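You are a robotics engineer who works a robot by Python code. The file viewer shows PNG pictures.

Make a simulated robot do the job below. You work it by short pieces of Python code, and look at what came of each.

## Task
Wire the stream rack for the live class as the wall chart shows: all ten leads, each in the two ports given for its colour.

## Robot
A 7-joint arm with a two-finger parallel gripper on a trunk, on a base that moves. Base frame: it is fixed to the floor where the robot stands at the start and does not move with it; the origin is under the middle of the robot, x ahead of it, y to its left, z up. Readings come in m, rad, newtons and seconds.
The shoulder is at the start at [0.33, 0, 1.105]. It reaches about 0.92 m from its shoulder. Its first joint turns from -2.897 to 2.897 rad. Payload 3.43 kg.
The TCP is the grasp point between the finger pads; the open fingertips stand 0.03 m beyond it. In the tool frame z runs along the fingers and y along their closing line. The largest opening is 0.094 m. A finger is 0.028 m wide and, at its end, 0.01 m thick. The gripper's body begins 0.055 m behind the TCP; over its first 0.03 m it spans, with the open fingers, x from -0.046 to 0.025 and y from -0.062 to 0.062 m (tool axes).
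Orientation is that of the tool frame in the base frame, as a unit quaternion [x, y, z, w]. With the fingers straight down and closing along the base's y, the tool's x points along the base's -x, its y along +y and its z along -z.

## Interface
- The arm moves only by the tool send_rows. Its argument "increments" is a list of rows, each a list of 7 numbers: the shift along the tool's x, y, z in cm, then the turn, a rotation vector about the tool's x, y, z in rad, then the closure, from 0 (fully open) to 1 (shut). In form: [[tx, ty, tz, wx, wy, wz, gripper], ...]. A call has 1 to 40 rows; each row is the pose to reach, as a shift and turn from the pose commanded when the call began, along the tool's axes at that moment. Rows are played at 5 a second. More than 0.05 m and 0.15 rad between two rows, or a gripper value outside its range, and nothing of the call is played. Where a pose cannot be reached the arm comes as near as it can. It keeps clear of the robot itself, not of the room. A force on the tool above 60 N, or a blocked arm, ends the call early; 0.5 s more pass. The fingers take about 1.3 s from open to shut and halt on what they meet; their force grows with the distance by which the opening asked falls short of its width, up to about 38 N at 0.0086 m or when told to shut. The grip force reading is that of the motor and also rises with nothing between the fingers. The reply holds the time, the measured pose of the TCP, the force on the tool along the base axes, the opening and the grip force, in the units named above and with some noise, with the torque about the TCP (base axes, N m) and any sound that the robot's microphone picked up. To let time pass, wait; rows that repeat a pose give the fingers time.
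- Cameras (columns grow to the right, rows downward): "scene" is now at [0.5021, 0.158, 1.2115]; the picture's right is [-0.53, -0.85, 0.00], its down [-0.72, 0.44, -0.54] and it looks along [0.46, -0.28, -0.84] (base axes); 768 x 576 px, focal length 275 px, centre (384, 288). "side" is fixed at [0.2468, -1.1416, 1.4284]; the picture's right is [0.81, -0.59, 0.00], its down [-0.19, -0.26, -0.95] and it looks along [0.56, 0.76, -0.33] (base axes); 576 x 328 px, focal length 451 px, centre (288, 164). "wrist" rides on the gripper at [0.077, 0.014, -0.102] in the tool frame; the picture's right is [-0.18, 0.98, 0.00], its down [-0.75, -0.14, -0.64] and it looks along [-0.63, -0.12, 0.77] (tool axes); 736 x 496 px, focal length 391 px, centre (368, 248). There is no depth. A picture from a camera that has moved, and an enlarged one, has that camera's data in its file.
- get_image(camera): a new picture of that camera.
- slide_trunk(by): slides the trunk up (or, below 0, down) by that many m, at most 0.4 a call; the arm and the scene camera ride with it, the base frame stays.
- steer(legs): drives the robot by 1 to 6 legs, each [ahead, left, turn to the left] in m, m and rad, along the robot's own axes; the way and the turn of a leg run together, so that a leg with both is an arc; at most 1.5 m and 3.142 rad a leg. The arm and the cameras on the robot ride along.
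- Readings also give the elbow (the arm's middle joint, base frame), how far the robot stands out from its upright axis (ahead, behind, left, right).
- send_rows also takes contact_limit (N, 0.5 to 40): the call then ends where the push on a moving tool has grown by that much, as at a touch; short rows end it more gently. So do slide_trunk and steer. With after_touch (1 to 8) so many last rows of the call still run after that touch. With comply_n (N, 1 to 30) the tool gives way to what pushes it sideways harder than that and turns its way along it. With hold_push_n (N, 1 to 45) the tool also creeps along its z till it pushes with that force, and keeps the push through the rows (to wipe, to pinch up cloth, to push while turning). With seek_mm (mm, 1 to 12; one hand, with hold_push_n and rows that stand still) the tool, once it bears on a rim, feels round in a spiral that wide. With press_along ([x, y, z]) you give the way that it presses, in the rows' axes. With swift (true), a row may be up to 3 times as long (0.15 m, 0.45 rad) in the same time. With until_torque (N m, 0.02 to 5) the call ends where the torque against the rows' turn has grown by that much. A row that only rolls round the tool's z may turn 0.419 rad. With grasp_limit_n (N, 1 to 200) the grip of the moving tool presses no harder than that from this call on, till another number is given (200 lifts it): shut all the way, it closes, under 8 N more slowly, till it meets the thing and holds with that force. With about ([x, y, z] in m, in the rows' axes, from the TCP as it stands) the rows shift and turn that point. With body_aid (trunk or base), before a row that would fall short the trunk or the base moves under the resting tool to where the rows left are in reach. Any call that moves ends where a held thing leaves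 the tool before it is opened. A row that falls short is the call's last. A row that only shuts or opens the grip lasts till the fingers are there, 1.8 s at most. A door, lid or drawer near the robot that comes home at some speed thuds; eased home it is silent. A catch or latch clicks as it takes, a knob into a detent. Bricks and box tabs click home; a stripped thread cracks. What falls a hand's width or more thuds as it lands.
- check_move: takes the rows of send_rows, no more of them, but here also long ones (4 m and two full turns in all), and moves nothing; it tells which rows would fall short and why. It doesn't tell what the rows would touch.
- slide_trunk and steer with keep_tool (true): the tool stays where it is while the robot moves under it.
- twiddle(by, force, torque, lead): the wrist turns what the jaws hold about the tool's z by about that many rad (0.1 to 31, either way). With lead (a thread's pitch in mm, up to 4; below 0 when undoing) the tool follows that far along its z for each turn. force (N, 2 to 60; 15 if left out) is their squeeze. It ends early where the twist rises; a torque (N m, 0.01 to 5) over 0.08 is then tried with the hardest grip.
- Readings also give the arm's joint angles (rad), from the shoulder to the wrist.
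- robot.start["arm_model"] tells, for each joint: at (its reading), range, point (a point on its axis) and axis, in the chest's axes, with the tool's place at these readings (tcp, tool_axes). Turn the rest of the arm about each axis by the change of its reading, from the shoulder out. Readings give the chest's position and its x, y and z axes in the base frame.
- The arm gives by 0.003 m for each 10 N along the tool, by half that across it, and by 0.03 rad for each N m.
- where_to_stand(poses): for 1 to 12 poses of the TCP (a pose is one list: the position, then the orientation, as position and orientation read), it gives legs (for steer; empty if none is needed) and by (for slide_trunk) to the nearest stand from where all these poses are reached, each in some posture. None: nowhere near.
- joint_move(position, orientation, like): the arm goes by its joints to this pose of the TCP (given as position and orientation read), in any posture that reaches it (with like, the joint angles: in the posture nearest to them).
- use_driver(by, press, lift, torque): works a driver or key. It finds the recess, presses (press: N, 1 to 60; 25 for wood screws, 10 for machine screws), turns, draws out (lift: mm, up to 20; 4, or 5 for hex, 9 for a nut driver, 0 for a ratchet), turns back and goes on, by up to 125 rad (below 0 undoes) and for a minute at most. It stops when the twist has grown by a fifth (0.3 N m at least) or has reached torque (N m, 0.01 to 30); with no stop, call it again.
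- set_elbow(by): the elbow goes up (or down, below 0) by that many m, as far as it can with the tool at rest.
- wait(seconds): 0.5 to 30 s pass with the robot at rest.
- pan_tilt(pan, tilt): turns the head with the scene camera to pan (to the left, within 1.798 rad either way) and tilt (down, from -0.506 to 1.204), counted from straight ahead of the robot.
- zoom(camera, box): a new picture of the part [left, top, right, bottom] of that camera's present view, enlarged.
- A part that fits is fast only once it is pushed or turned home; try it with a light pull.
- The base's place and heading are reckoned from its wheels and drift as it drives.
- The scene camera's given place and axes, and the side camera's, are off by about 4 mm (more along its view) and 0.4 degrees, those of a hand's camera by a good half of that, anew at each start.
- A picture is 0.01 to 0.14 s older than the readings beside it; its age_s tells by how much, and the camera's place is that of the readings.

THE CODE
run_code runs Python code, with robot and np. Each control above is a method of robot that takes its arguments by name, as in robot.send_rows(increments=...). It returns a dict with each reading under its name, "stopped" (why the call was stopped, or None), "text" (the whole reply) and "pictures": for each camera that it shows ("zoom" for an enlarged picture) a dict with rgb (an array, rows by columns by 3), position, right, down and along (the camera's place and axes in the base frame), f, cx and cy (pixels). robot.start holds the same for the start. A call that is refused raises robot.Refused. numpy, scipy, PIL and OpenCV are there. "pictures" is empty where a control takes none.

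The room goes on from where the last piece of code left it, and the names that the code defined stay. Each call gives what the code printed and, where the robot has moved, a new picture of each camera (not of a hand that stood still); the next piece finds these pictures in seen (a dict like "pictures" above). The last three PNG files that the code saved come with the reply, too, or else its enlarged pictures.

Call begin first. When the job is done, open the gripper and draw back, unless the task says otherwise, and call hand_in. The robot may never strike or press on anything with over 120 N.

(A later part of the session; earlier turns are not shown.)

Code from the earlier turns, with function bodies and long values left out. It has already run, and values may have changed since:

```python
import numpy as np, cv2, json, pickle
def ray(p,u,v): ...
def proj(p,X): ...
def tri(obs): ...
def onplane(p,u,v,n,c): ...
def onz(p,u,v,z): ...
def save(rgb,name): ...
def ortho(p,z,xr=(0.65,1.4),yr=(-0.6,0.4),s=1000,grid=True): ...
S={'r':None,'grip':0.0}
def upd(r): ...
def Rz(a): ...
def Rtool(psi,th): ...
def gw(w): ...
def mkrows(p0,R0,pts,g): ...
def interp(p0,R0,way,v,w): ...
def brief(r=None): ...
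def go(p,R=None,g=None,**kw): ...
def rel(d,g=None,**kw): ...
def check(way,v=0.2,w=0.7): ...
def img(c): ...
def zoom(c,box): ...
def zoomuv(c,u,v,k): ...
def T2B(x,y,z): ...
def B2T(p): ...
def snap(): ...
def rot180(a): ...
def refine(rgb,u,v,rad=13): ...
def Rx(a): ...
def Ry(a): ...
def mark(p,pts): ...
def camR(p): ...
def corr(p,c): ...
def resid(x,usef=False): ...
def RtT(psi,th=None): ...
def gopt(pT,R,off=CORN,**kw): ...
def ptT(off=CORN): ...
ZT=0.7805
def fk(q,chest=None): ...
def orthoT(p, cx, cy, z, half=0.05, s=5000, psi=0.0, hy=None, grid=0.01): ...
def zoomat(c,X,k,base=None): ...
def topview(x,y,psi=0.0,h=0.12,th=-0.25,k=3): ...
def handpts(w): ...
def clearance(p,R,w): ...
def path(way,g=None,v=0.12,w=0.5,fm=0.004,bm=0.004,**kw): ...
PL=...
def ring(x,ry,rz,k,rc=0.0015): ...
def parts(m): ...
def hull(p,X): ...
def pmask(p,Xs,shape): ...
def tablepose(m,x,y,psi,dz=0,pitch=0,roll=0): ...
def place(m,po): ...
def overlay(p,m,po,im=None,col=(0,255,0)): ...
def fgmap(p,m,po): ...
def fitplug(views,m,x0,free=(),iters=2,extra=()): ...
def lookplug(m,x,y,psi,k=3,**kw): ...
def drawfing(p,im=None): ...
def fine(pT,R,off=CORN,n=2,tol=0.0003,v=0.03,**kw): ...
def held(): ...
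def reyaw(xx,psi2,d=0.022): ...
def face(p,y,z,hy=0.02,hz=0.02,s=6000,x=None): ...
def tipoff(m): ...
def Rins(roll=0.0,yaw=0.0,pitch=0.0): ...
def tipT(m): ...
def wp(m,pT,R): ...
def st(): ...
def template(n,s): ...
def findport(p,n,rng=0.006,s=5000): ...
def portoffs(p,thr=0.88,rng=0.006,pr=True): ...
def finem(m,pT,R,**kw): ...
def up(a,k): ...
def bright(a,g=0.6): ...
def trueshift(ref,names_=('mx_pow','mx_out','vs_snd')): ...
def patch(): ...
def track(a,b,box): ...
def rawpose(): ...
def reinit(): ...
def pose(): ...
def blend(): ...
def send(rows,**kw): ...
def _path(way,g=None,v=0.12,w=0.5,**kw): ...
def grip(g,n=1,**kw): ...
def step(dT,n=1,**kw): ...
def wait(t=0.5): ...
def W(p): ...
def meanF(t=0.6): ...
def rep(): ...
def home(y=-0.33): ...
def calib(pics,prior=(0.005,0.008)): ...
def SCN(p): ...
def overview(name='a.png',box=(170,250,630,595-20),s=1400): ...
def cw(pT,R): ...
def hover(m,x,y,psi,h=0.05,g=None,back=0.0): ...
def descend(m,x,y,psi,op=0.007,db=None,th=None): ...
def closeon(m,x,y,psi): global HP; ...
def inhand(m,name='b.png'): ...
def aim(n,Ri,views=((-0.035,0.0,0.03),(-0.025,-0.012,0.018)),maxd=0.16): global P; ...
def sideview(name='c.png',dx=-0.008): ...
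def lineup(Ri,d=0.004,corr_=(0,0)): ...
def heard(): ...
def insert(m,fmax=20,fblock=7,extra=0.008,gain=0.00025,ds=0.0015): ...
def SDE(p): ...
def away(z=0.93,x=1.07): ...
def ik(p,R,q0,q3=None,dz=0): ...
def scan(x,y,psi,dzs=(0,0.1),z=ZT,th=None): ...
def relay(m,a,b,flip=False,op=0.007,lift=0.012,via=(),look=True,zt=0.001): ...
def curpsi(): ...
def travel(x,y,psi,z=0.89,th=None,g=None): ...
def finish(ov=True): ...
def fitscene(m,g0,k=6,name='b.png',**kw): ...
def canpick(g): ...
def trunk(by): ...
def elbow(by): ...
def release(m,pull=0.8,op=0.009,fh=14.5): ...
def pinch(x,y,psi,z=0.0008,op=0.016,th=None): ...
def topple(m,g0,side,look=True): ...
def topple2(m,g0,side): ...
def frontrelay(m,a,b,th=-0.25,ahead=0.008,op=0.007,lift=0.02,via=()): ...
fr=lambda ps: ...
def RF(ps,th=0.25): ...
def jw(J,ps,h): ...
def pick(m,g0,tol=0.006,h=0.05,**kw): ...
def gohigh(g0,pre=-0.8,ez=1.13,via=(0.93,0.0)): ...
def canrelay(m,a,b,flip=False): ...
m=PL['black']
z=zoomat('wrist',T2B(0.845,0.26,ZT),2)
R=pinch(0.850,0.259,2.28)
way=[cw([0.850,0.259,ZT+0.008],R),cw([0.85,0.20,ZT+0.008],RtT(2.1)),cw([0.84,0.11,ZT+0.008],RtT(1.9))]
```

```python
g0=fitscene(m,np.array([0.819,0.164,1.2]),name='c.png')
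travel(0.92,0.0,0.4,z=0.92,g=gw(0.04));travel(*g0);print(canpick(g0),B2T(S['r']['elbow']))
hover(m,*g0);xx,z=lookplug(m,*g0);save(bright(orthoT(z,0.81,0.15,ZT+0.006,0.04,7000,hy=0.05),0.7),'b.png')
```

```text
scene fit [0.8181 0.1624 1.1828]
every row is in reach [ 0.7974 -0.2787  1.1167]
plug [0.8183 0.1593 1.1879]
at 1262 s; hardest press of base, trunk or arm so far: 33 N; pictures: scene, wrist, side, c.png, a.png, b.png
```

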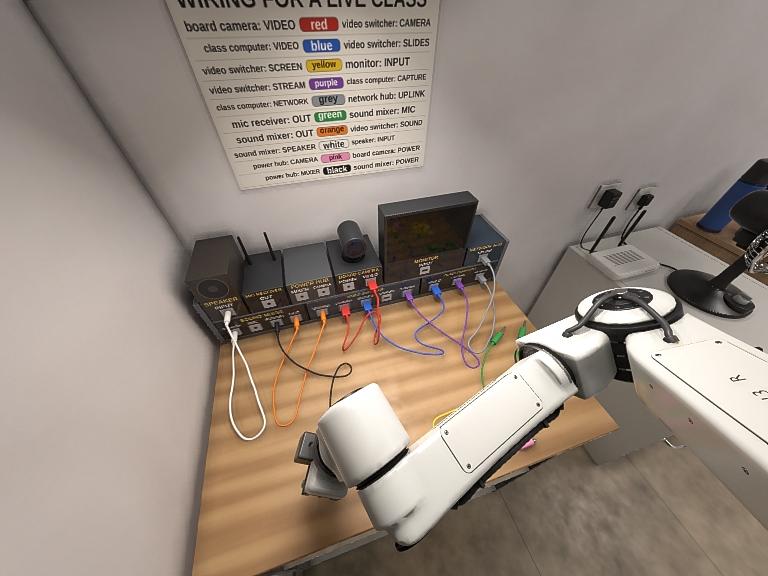

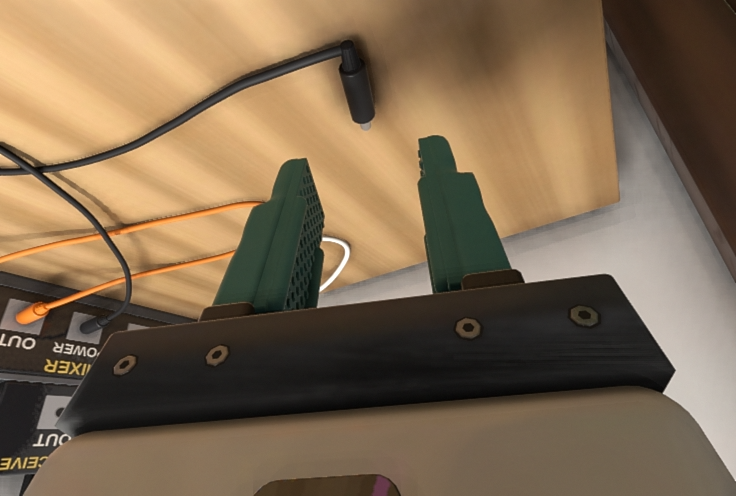

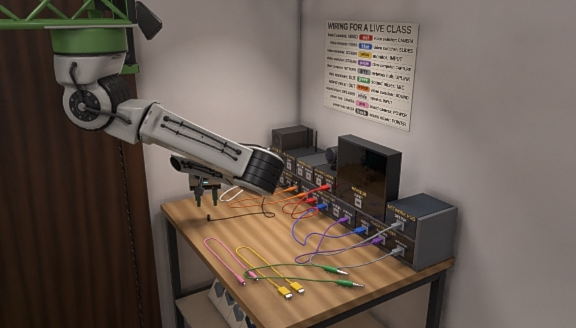

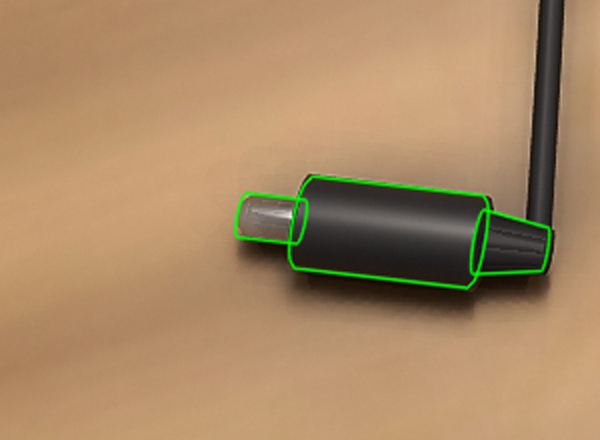

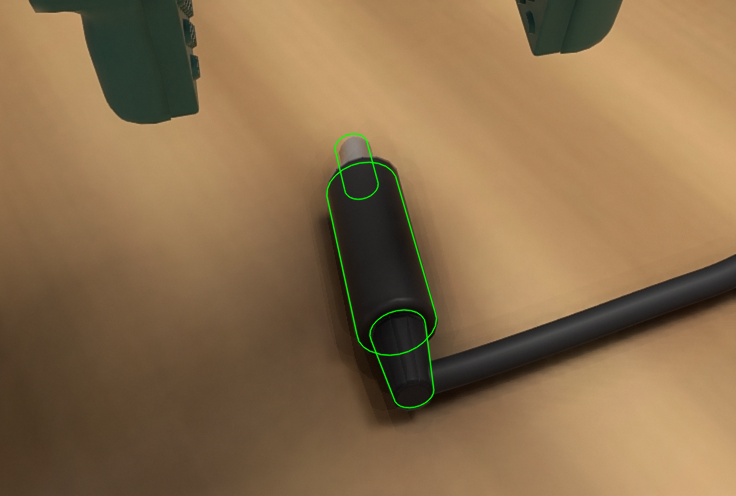

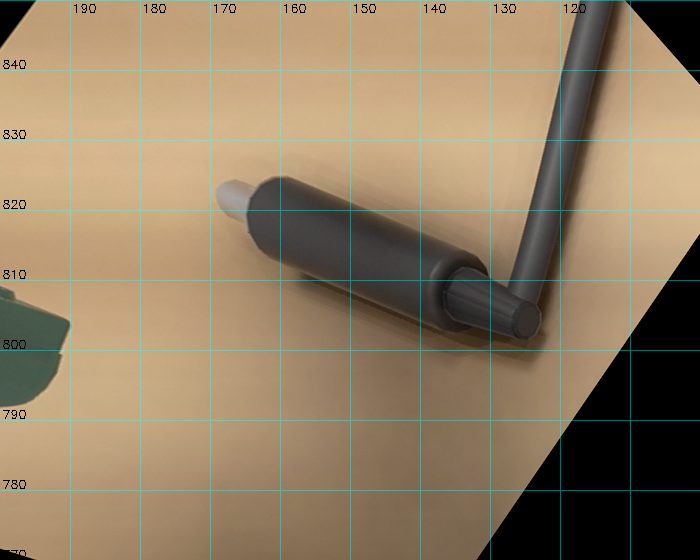

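```python
xx[:2]+=0.0007*np.array([np.cos(xx[2]),np.sin(xx[2])])
descend(m,*xx,db=0.0265);closeon(m,*xx);step([0,0,0.03],5);wait();inhand(m)
way=[wp(m,[0.85,0.24,0.85],Rins(0,1.5)),wp(m,[0.93,0.275,0.89],Rins(0,1.15)),wp(m,[1.01,0.24,0.93],Rins(0,0.6))]
c=check(way);assert 'every' in c,c
path(way,v=0.06);wait();z=zoom('side',(180,145,340,236));save(bright(z['rgb'],0.7),'c.png');brief()
```

```text
touch [-0.  -0.  -1.1] [0.3, -0.4, 1.2] True
w 0.0104 gf 38.3 F [0.8, -0.5, 0.5]
in hand [-0.0125  0.      0.0354]
p [0.9977 0.1338 0.9581] F [0.0, 0.2, 0.0] M [0.01, -0.06, -0.03] w 0.0104 gf 38.1 q [ 0.27  1.31 -1.69  1.89  0.94 -1.35  1.09] stop None mean force: [0.54, 0.04, -0.2] | hardest press of base, trunk or arm so far: 33 N | stops so far: 1
at 1275 s; hardest press of base, trunk or arm so far: 33 N; pictures: scene, wrist, side, b.png, c.png
```

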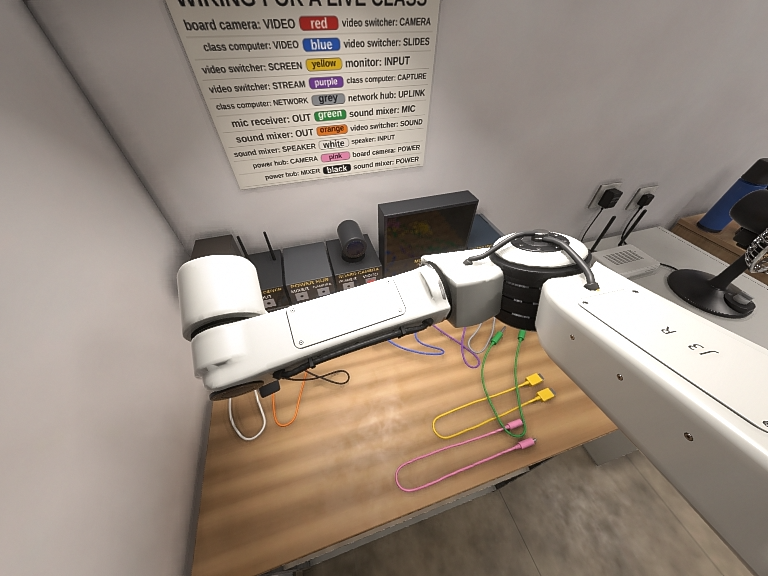

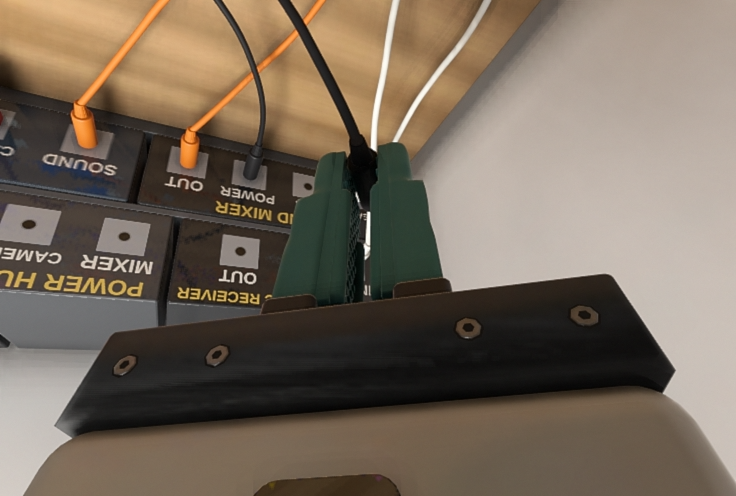

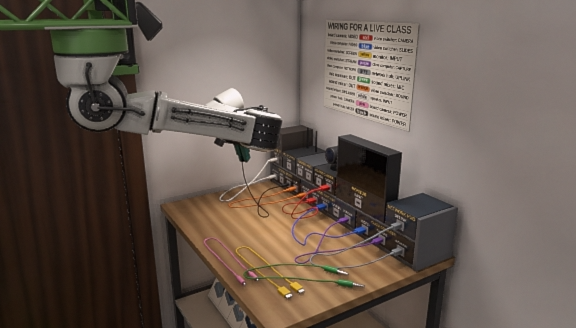

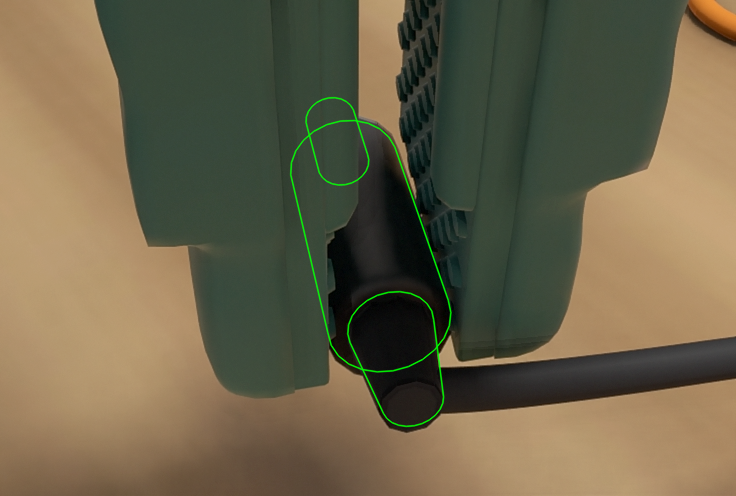

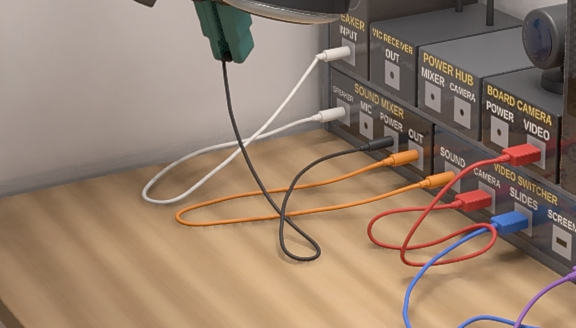

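```python
Ri=Rins(0);port='ph_mix'
way=[wp(m,[1.07,0.18,0.935],Rins(0,0.2)),wp(m,[1.10,0.13,0.925],Ri)]
c=check(way);assert 'every' in c,c
path(way,v=0.06);aim(port,Ri);lineup(Ri,0.005,(-0.0005,0.0005));sideview();inhand(m)
```

```text
{'mx_mic': (-0.9, -0.9), 'mic_out': (-1.2, -0.7), 'bc_pow': (-2.8, -0.9)}
{'mx_mic': (-0.9, -1.6), 'mic_out': (-1.3, -1.4), 'bc_pow': (-2.9, -1.6)}
port offset [-1.7 -1.5]
F0 [-0.0497  0.106  -0.15  ]
at 1284 s; hardest press of base, trunk or arm so far: 33 N; pictures: scene, wrist, side, c.png, b.png
```

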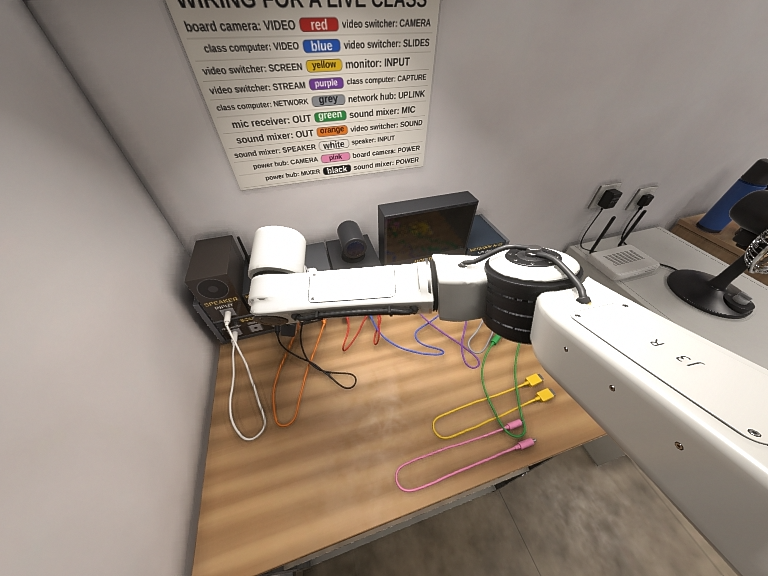

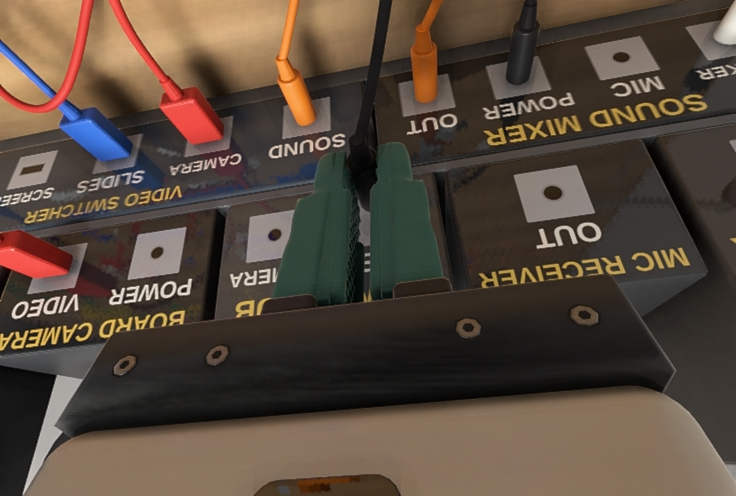

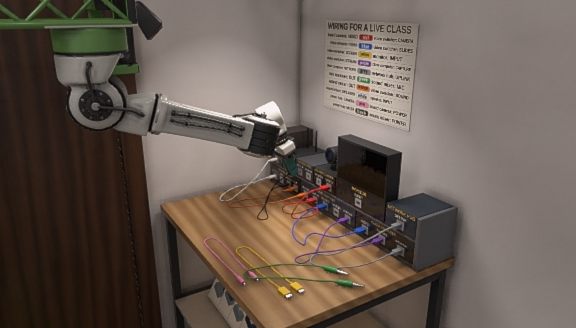

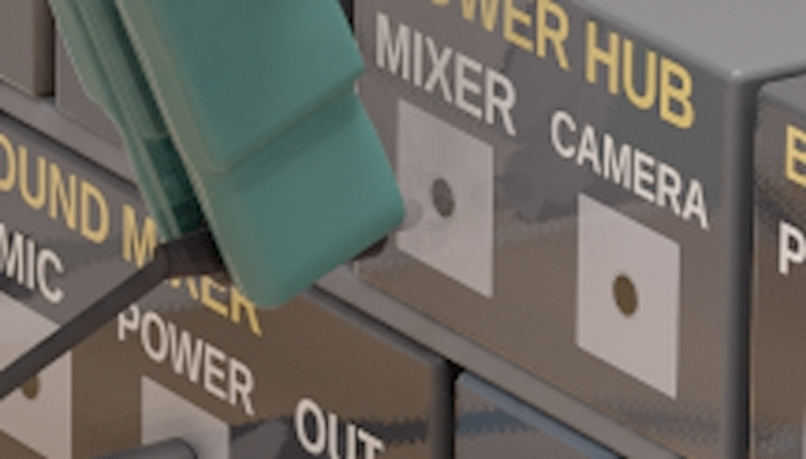

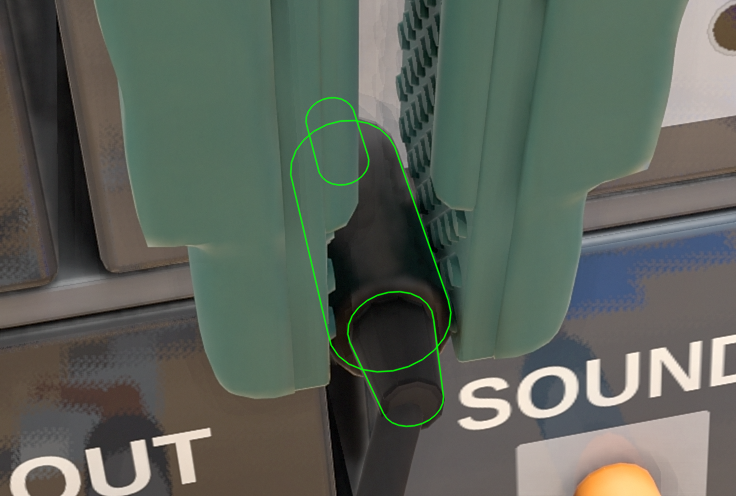

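```python
step([0.001,0.0003,0.0014],2);wait();sideview();inhand(m)
```

```text
at 1285 s; hardest press of base, trunk or arm so far: 33 N; pictures: scene, wrist, side, c.png, b.png
```

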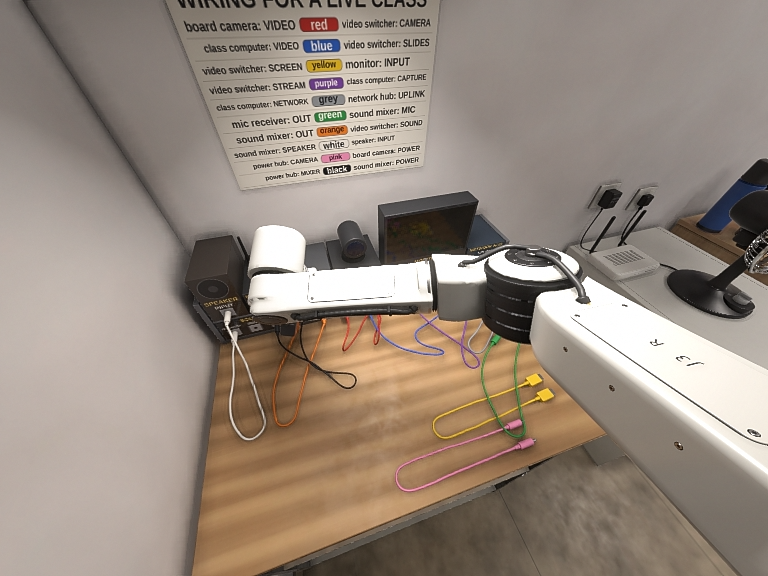

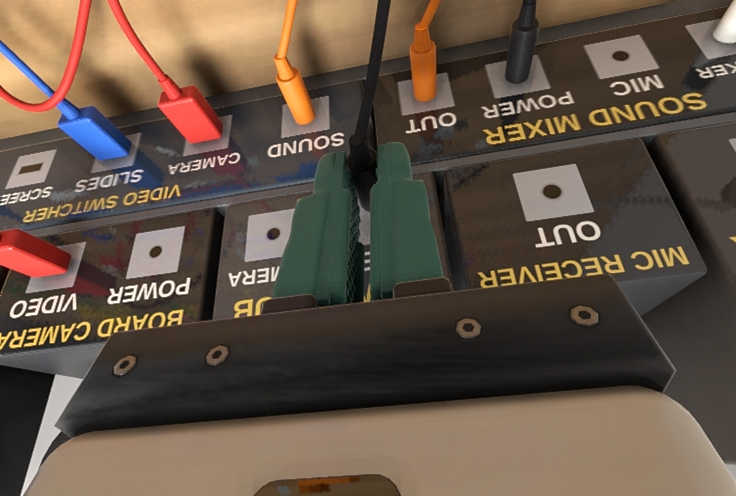

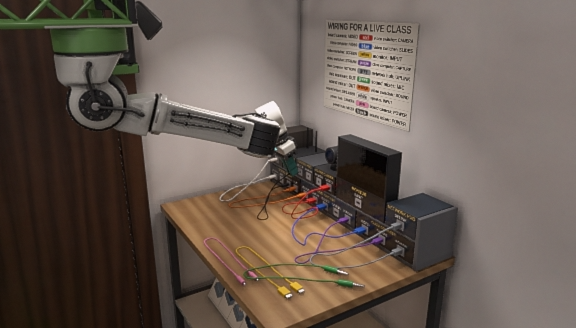

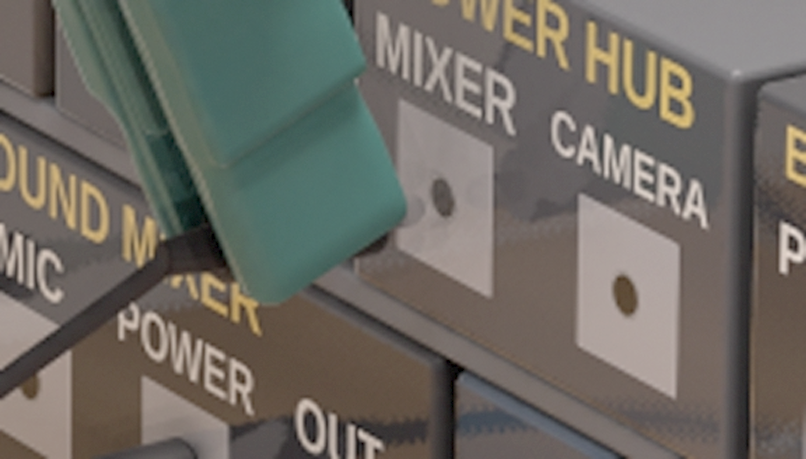

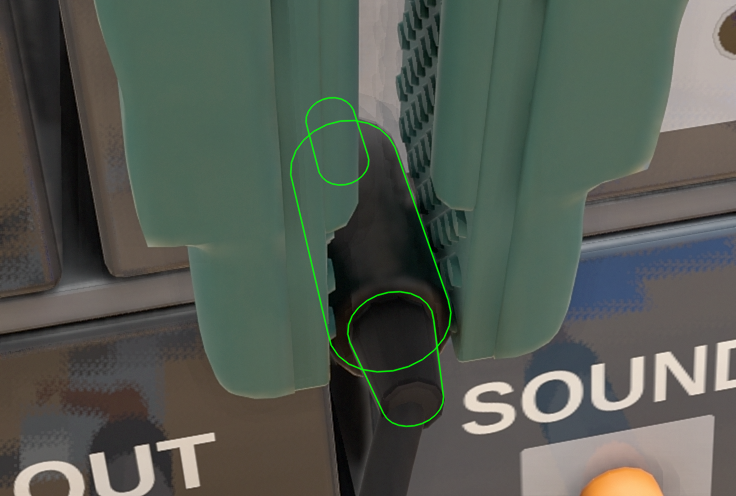

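```python
step([0,0.0002,0.0006],2);wait();print(finish())
```

```text
[-2.5 -0.   2.5] [-0.4 -0.5  0.1] 
[-1.  -0.   2.5] [ 0.1 -0.2 -0.2] 
[ 0.5 -0.   2.5] [-0.5 -0.7 -0.3] 
[ 2.  -0.2  2.5] [-1.4 -0.  -1.6] 
[ 3.5 -0.2  2.1] [-3.  -0.7 -1.5] 
[ 5.  -0.3  1.7] [-4.3 -0.4  1. ] 
[ 6.5 -0.3  2. ] [-5.6 -0.6 -0.6] 
[ 8.  -0.3  2. ] [-9.6 -2.   0. ] 
[ 9.5 -0.5  2. ] [-10.3  -1.   -0.3] 
[11.  -0.6  2. ] [-8.6 -0.1  1.2] 
[12.5 -0.6  2.1] [-9.3 -0.4  1.3] heard: snap
snap
home [13.5 -0.6  2.1] [-10.5  -1.9   1.4] []
home [14.5 -0.6  2.1] [-15.2  -2.5   2.3] []
pull [2.5 1.4 0.4] at [10.  -0.6  2.1] []
True
at 1314 s; hardest press of base, trunk or arm so far: 33 N; pictures: scene, wrist, side, c.png, a.png
```

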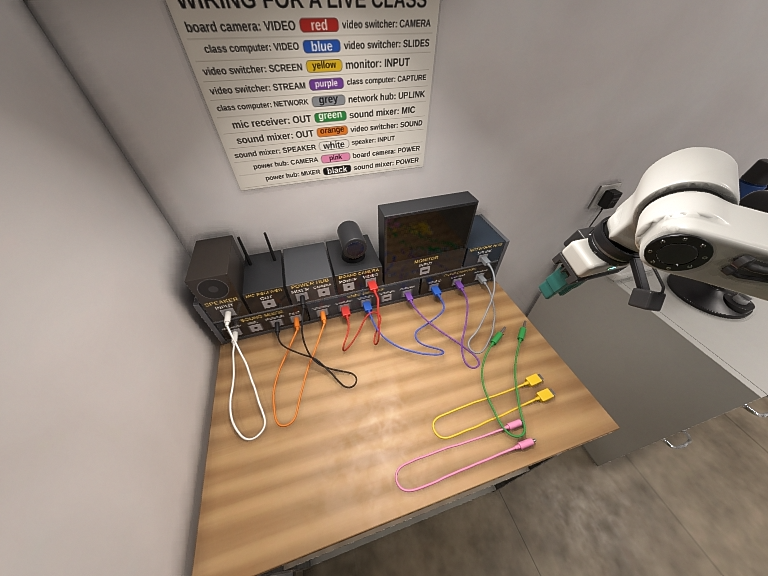

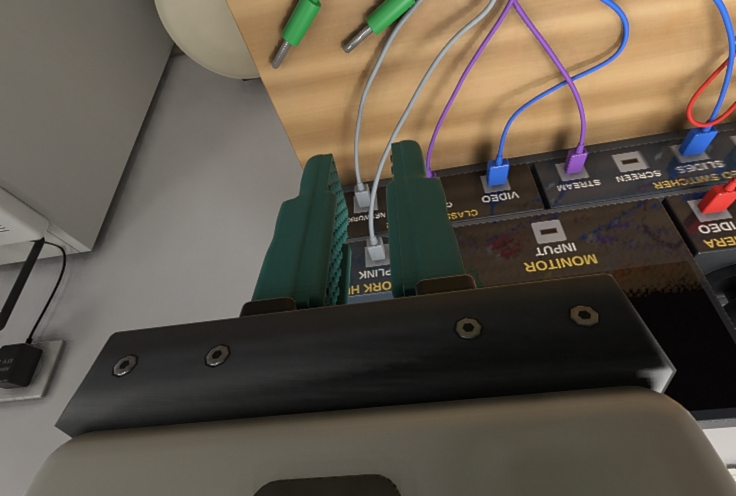

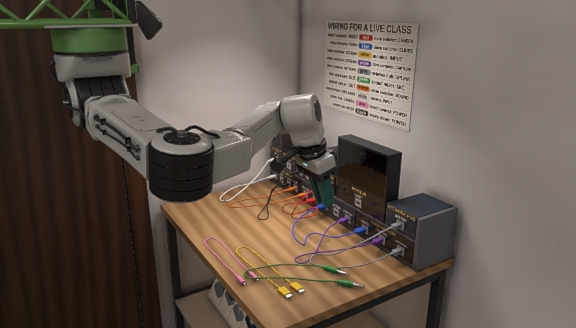

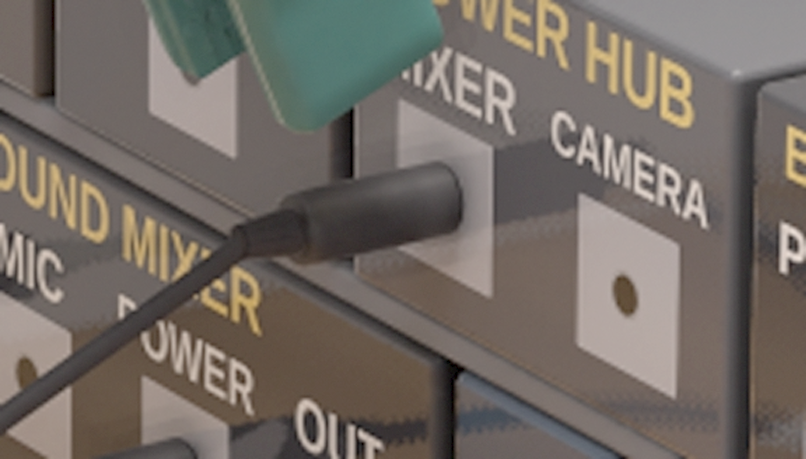

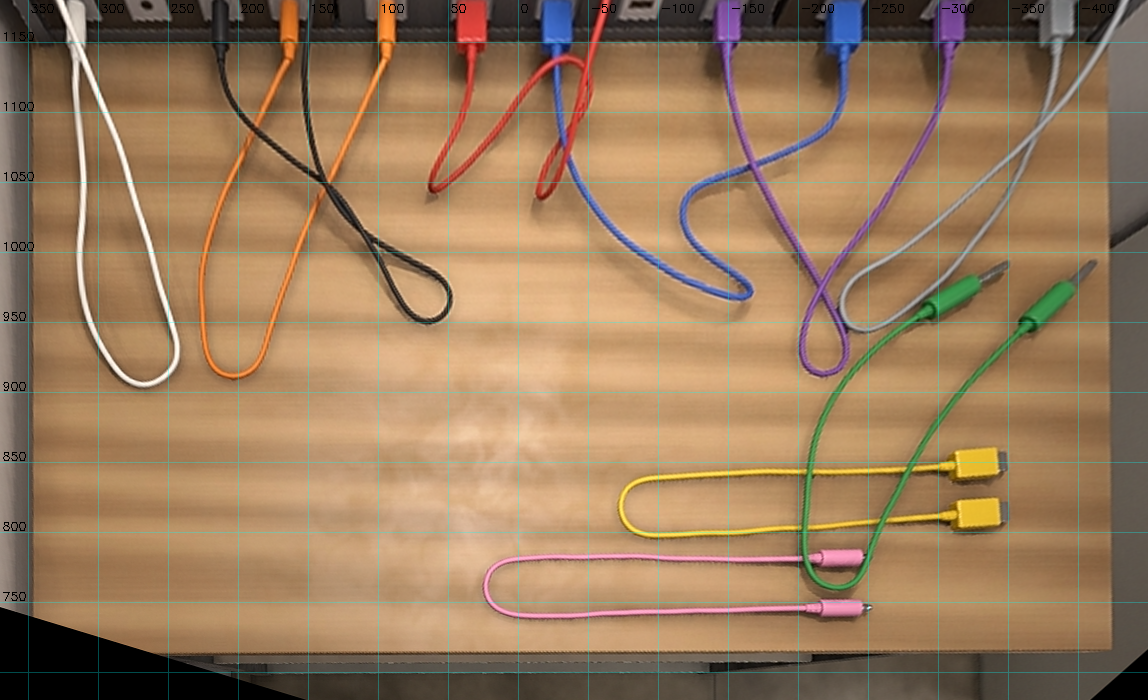

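```python
travel(0.985,-0.345,-0.95,z=0.89,g=gw(0.06));gopt([0.975,-0.335,ZT+0.085],RtT(-0.95));wait()
z=W(img('wrist'));z2=zoomat('wrist',T2B(0.97,-0.335,ZT+0.006),2)
save(orthoT(z2,0.97,-0.335,ZT+0.007,0.055,6000,hy=0.085),'b.png')
z=zoom('side',(280,235,400,303));save(bright(z['rgb'],0.8),'c.png');print(B2T(S['r']['elbow']),np.round(S['r']['joint angles'],2))
```

```text
[ 0.623  -0.4225  1.1004] [ 1.31  1.19 -1.81  1.97  0.73 -1.57  1.69]
at 1317 s; hardest press of base, trunk or arm so far: 33 N; pictures: scene, wrist, side, b.png, c.png
```

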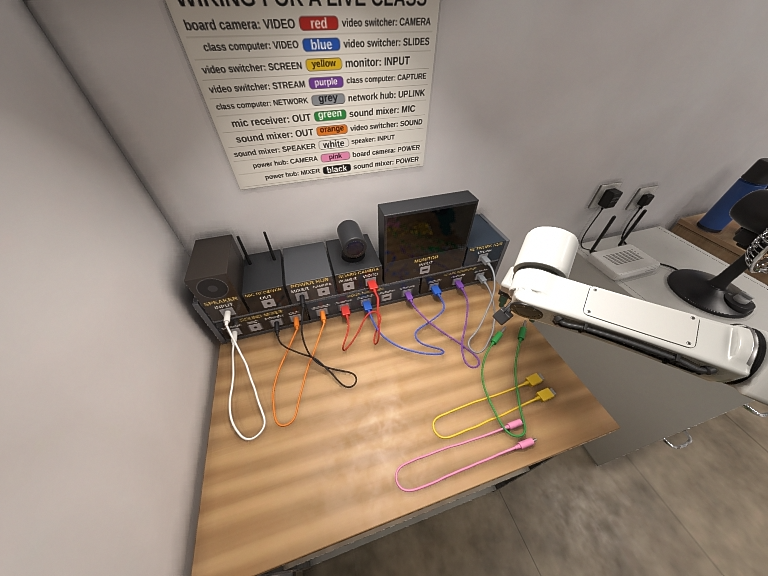

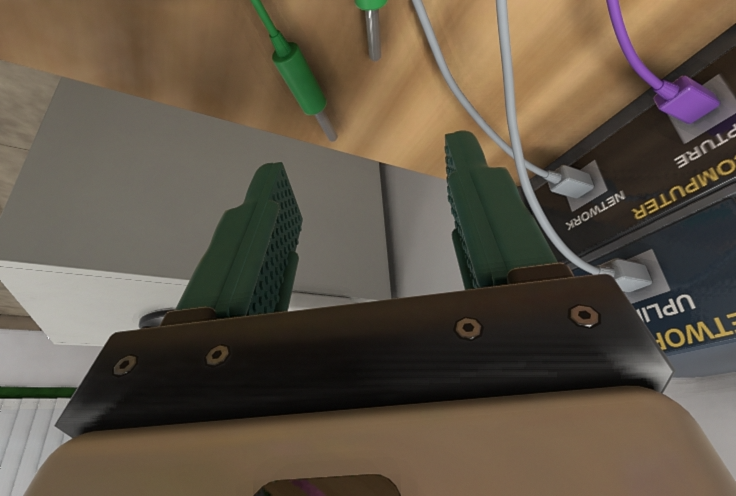

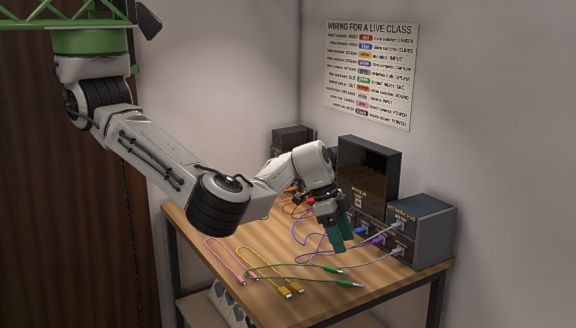

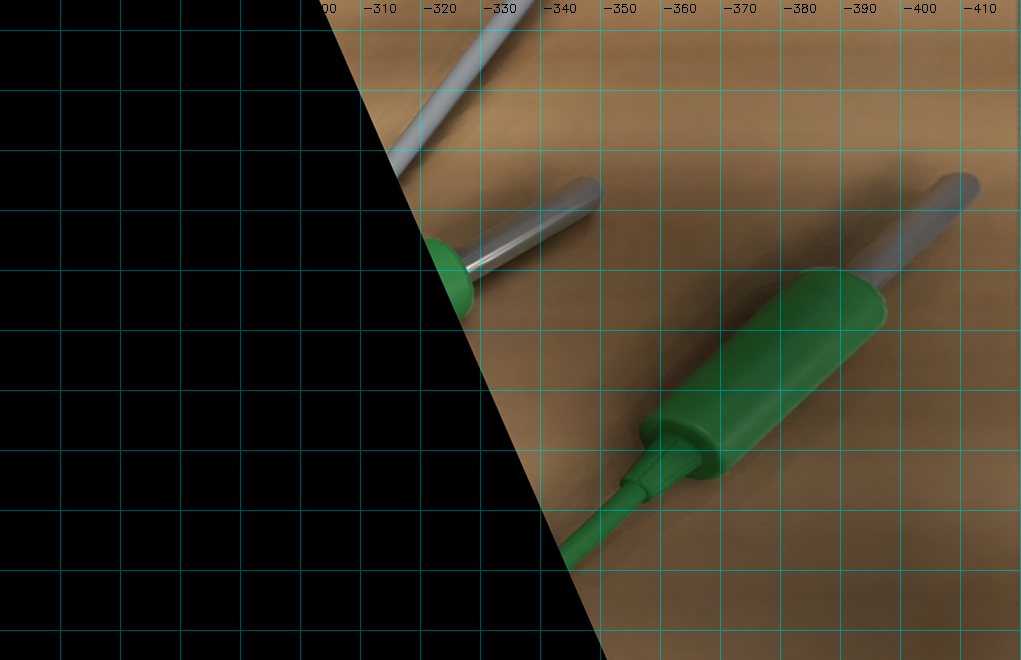

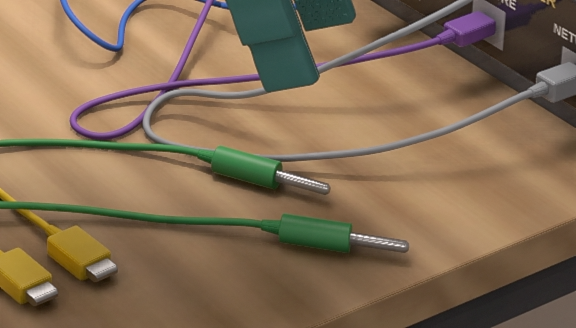

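```python
gopt([0.945,-0.285,ZT+0.085],RtT(-1.0));wait()
z2=zoomat('wrist',T2B(0.965,-0.315,ZT+0.006),1.6)
save(orthoT(z2,0.97,-0.325,ZT+0.007,0.055,6000,hy=0.085),'b.png')
PL['green']=dict(k='cyl',L=0.036,w=0.015,t=0.015,tl=0.027,tw=0.0063,tt=0.0063);m=PL['green']
xA,z=lookplug(m,0.980,-0.325,-1.0,k=2.5)
xB=fitscene(m,np.array([0.975,-0.392,-0.8]),name='c.png')
```

```text
plug [ 0.9775 -0.3258 -1.0428]
scene fit [ 0.9821 -0.3929 -0.4384]
at 1319 s; hardest press of base, trunk or arm so far: 33 N; pictures: scene, wrist, side, b.png, a.png, c.png
```

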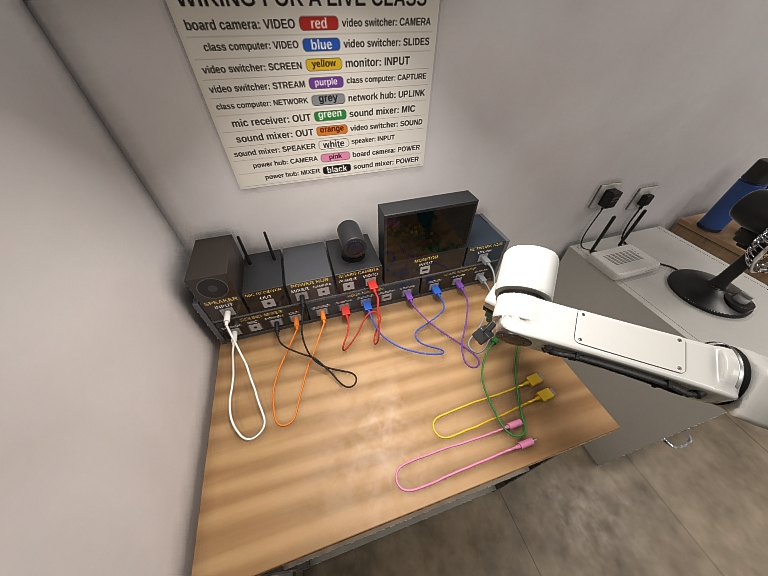

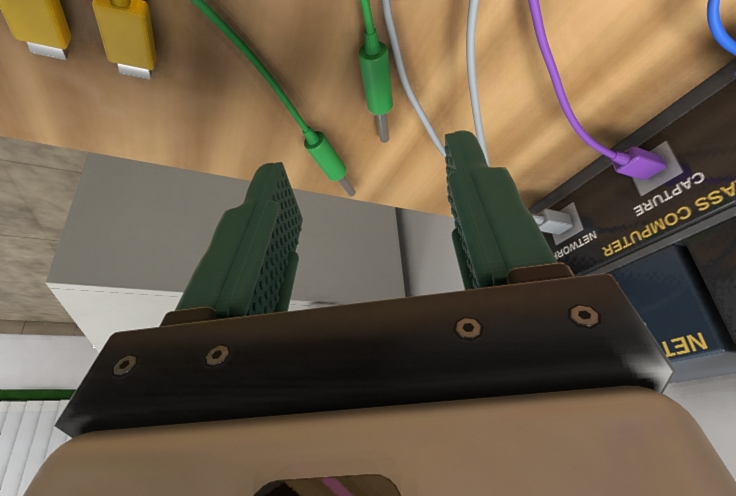

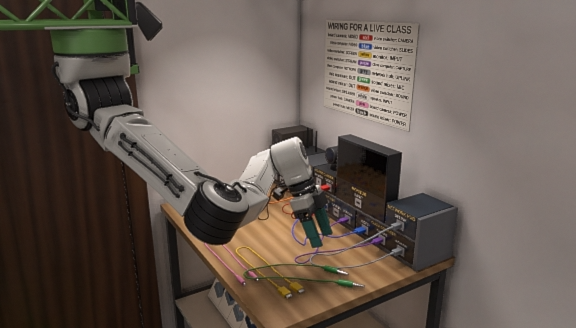

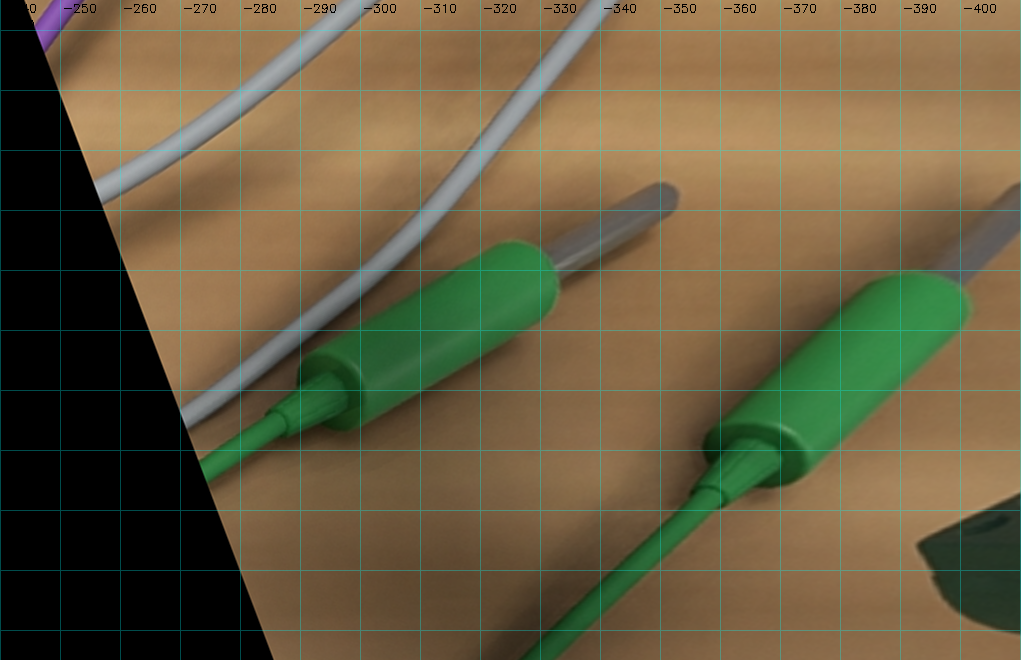

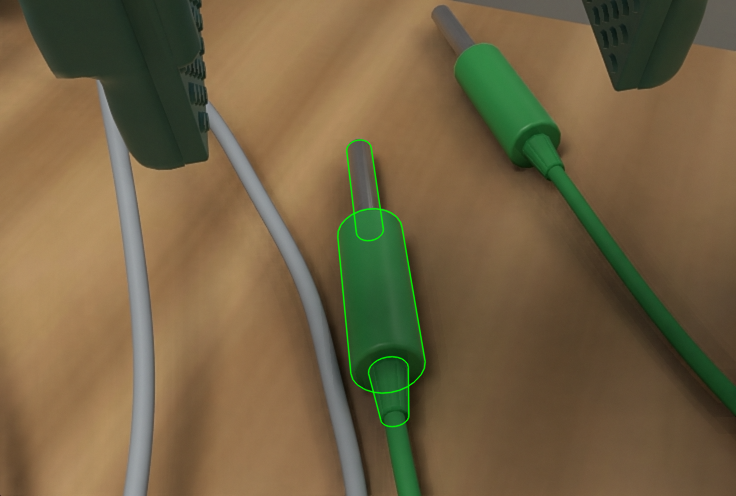

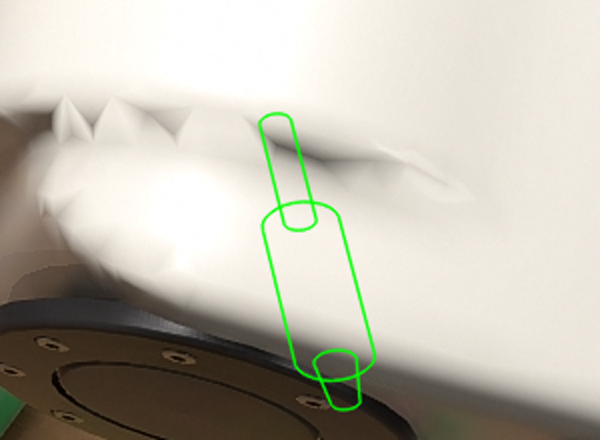

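```python
m['L']=0.035
a=xA.copy();nr=np.array([np.sin(a[2]),-np.cos(a[2])]);b=np.array([*(a[:2]+0.017*nr),a[2]]);print(b,canrelay(m,a,b))
relay(m,a,b,op=0.005,lift=0.001,zt=0.0072)
z=W(img('wrist'));save(orthoT(z,*b[:2],ZT+0.007,0.05,5000,hy=0.06),'b.png')
```

```text
[ 0.9628 -0.3343 -1.0428] every row is in reach
plug [ 0.9768 -0.3245 -1.0375]
down 0.007199999999999984 False
w 0.013
at 1331 s; hardest press of base, trunk or arm so far: 33 N; pictures: scene, wrist, side, a.png, b.png
```

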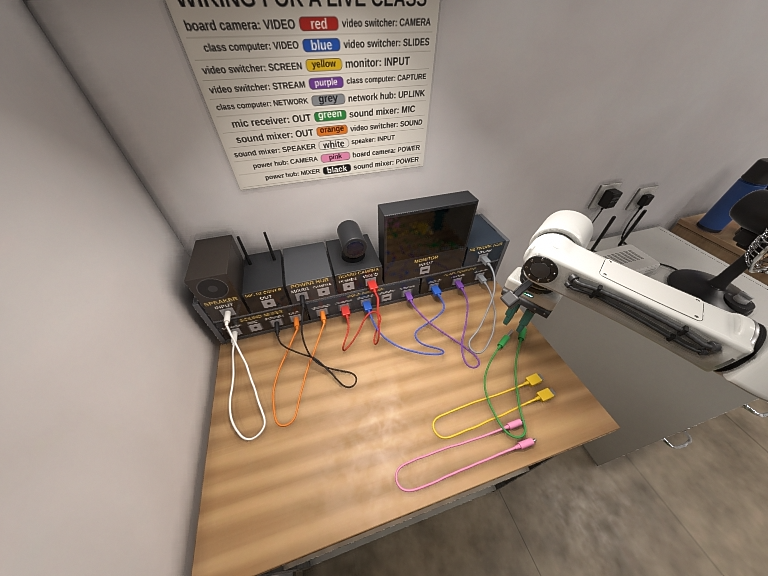

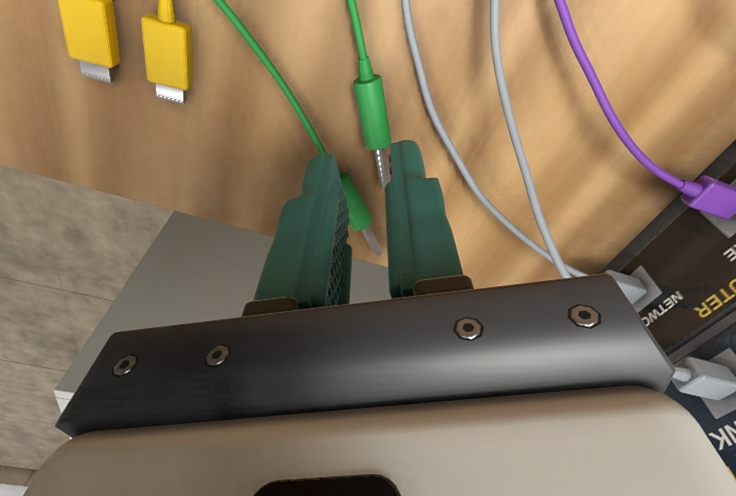

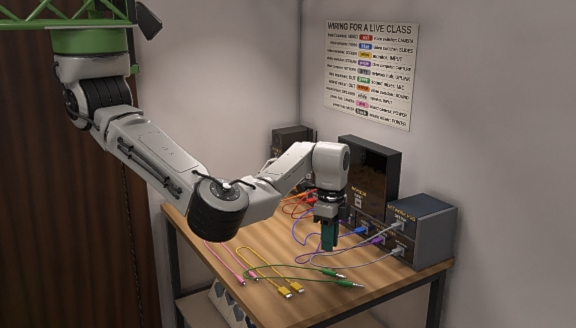

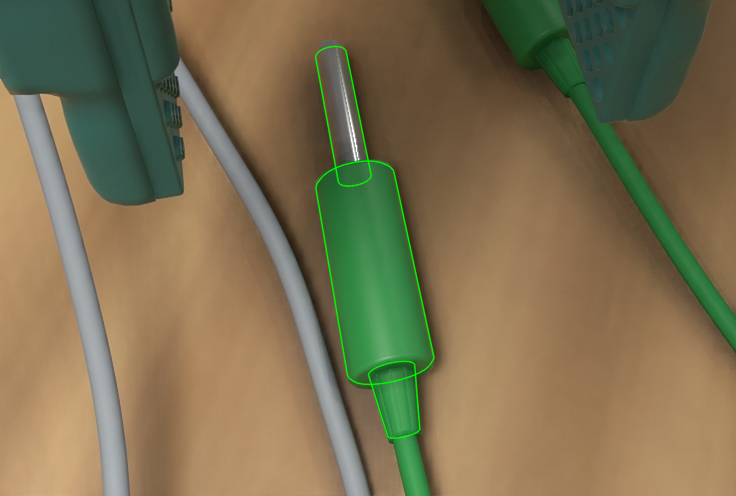

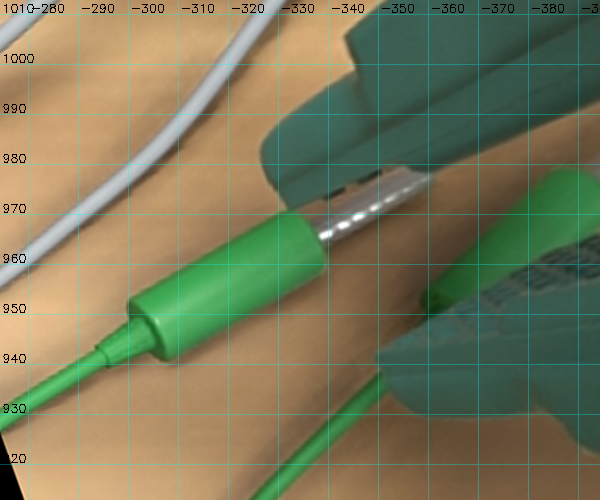

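```python
m['tl']=0.028;m['w']=m['t']=0.0145
g0=np.array([0.9635,-0.3345,-1.04]);xx=pick(m,g0,db=0.031,op=0.006)
```

```text
plug [ 0.9627 -0.3333 -1.056 ]
touch [-0.   0.  -0.7] [-0.8, 0.7, 0.9] True
w 0.0133 gf 38.2 F [0.4, 0.4, -0.4]
in hand [-0.0172  0.      0.0358]
at 1342 s; hardest press of base, trunk or arm so far: 33 N; pictures: scene, wrist, side, a.png, b.png
```

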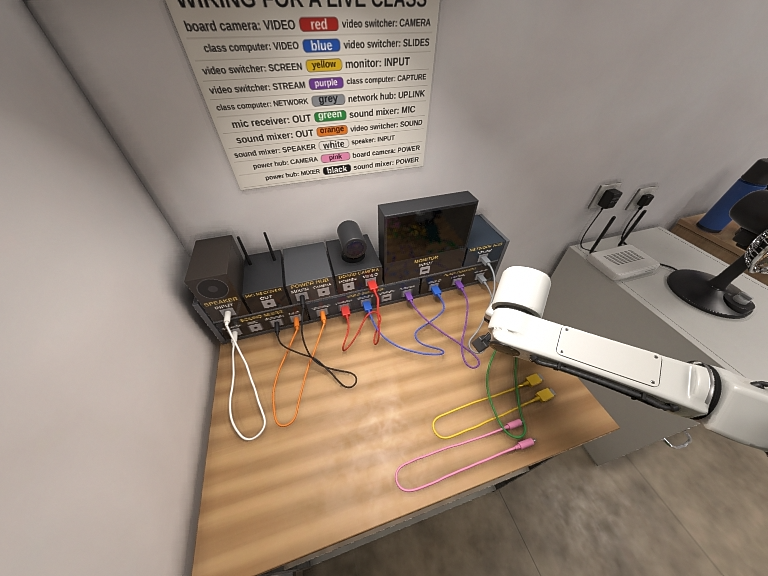

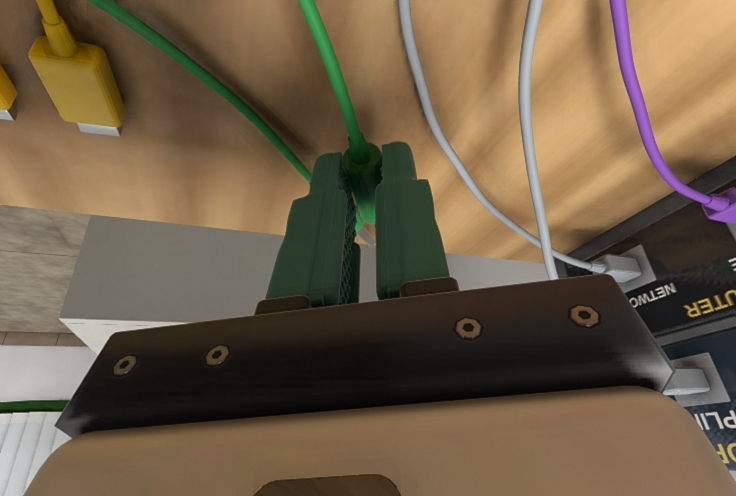

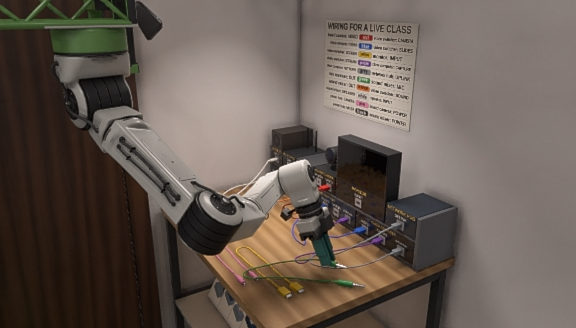

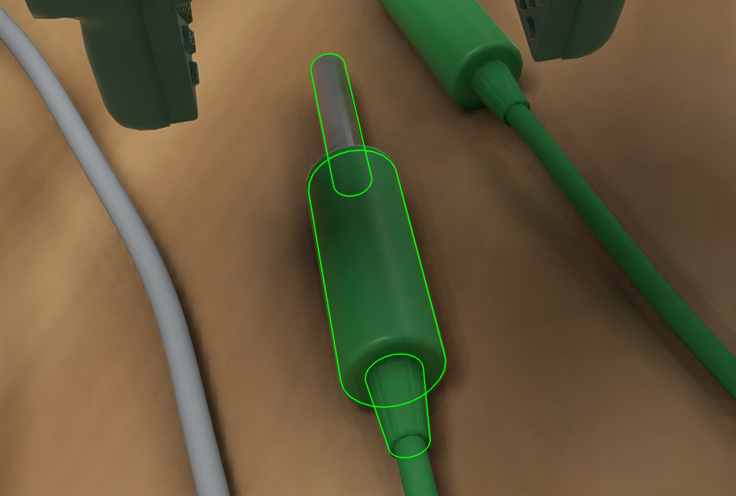

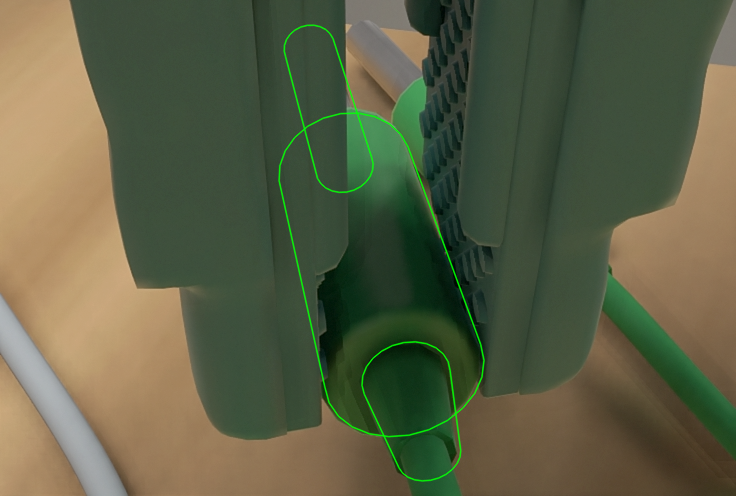

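```python
way=[wp(m,[0.975,-0.35,0.885],Rins(0,-0.95)),wp(m,[1.01,-0.2,0.90],Rins(0,-0.1)),wp(m,[0.99,-0.02,0.90],Rins(0,0.7)),wp(m,[0.92,0.15,0.875],Rins(0,1.1))]
c=check(way);assert 'every' in c,c
path(way,v=0.07);wait();z=zoom('side',(180,180,400,305));save(bright(z['rgb'],0.8),'c.png');brief()
```

```text
p [0.9    0.0183 0.899 ] F [-0.5, -0.1, -0.6] M [-0.01, -0.02, -0.03] w 0.0133 gf 37.8 q [ 0.71  1.29 -1.97  2.26  0.87 -1.12  0.61] stop None mean force: [-0.32, -0.11, -0.21] | hardest press of base, trunk or arm so far: 33 N | stops so far: 1
at 1350 s; hardest press of base, trunk or arm so far: 33 N; pictures: scene, wrist, side, c.png
```

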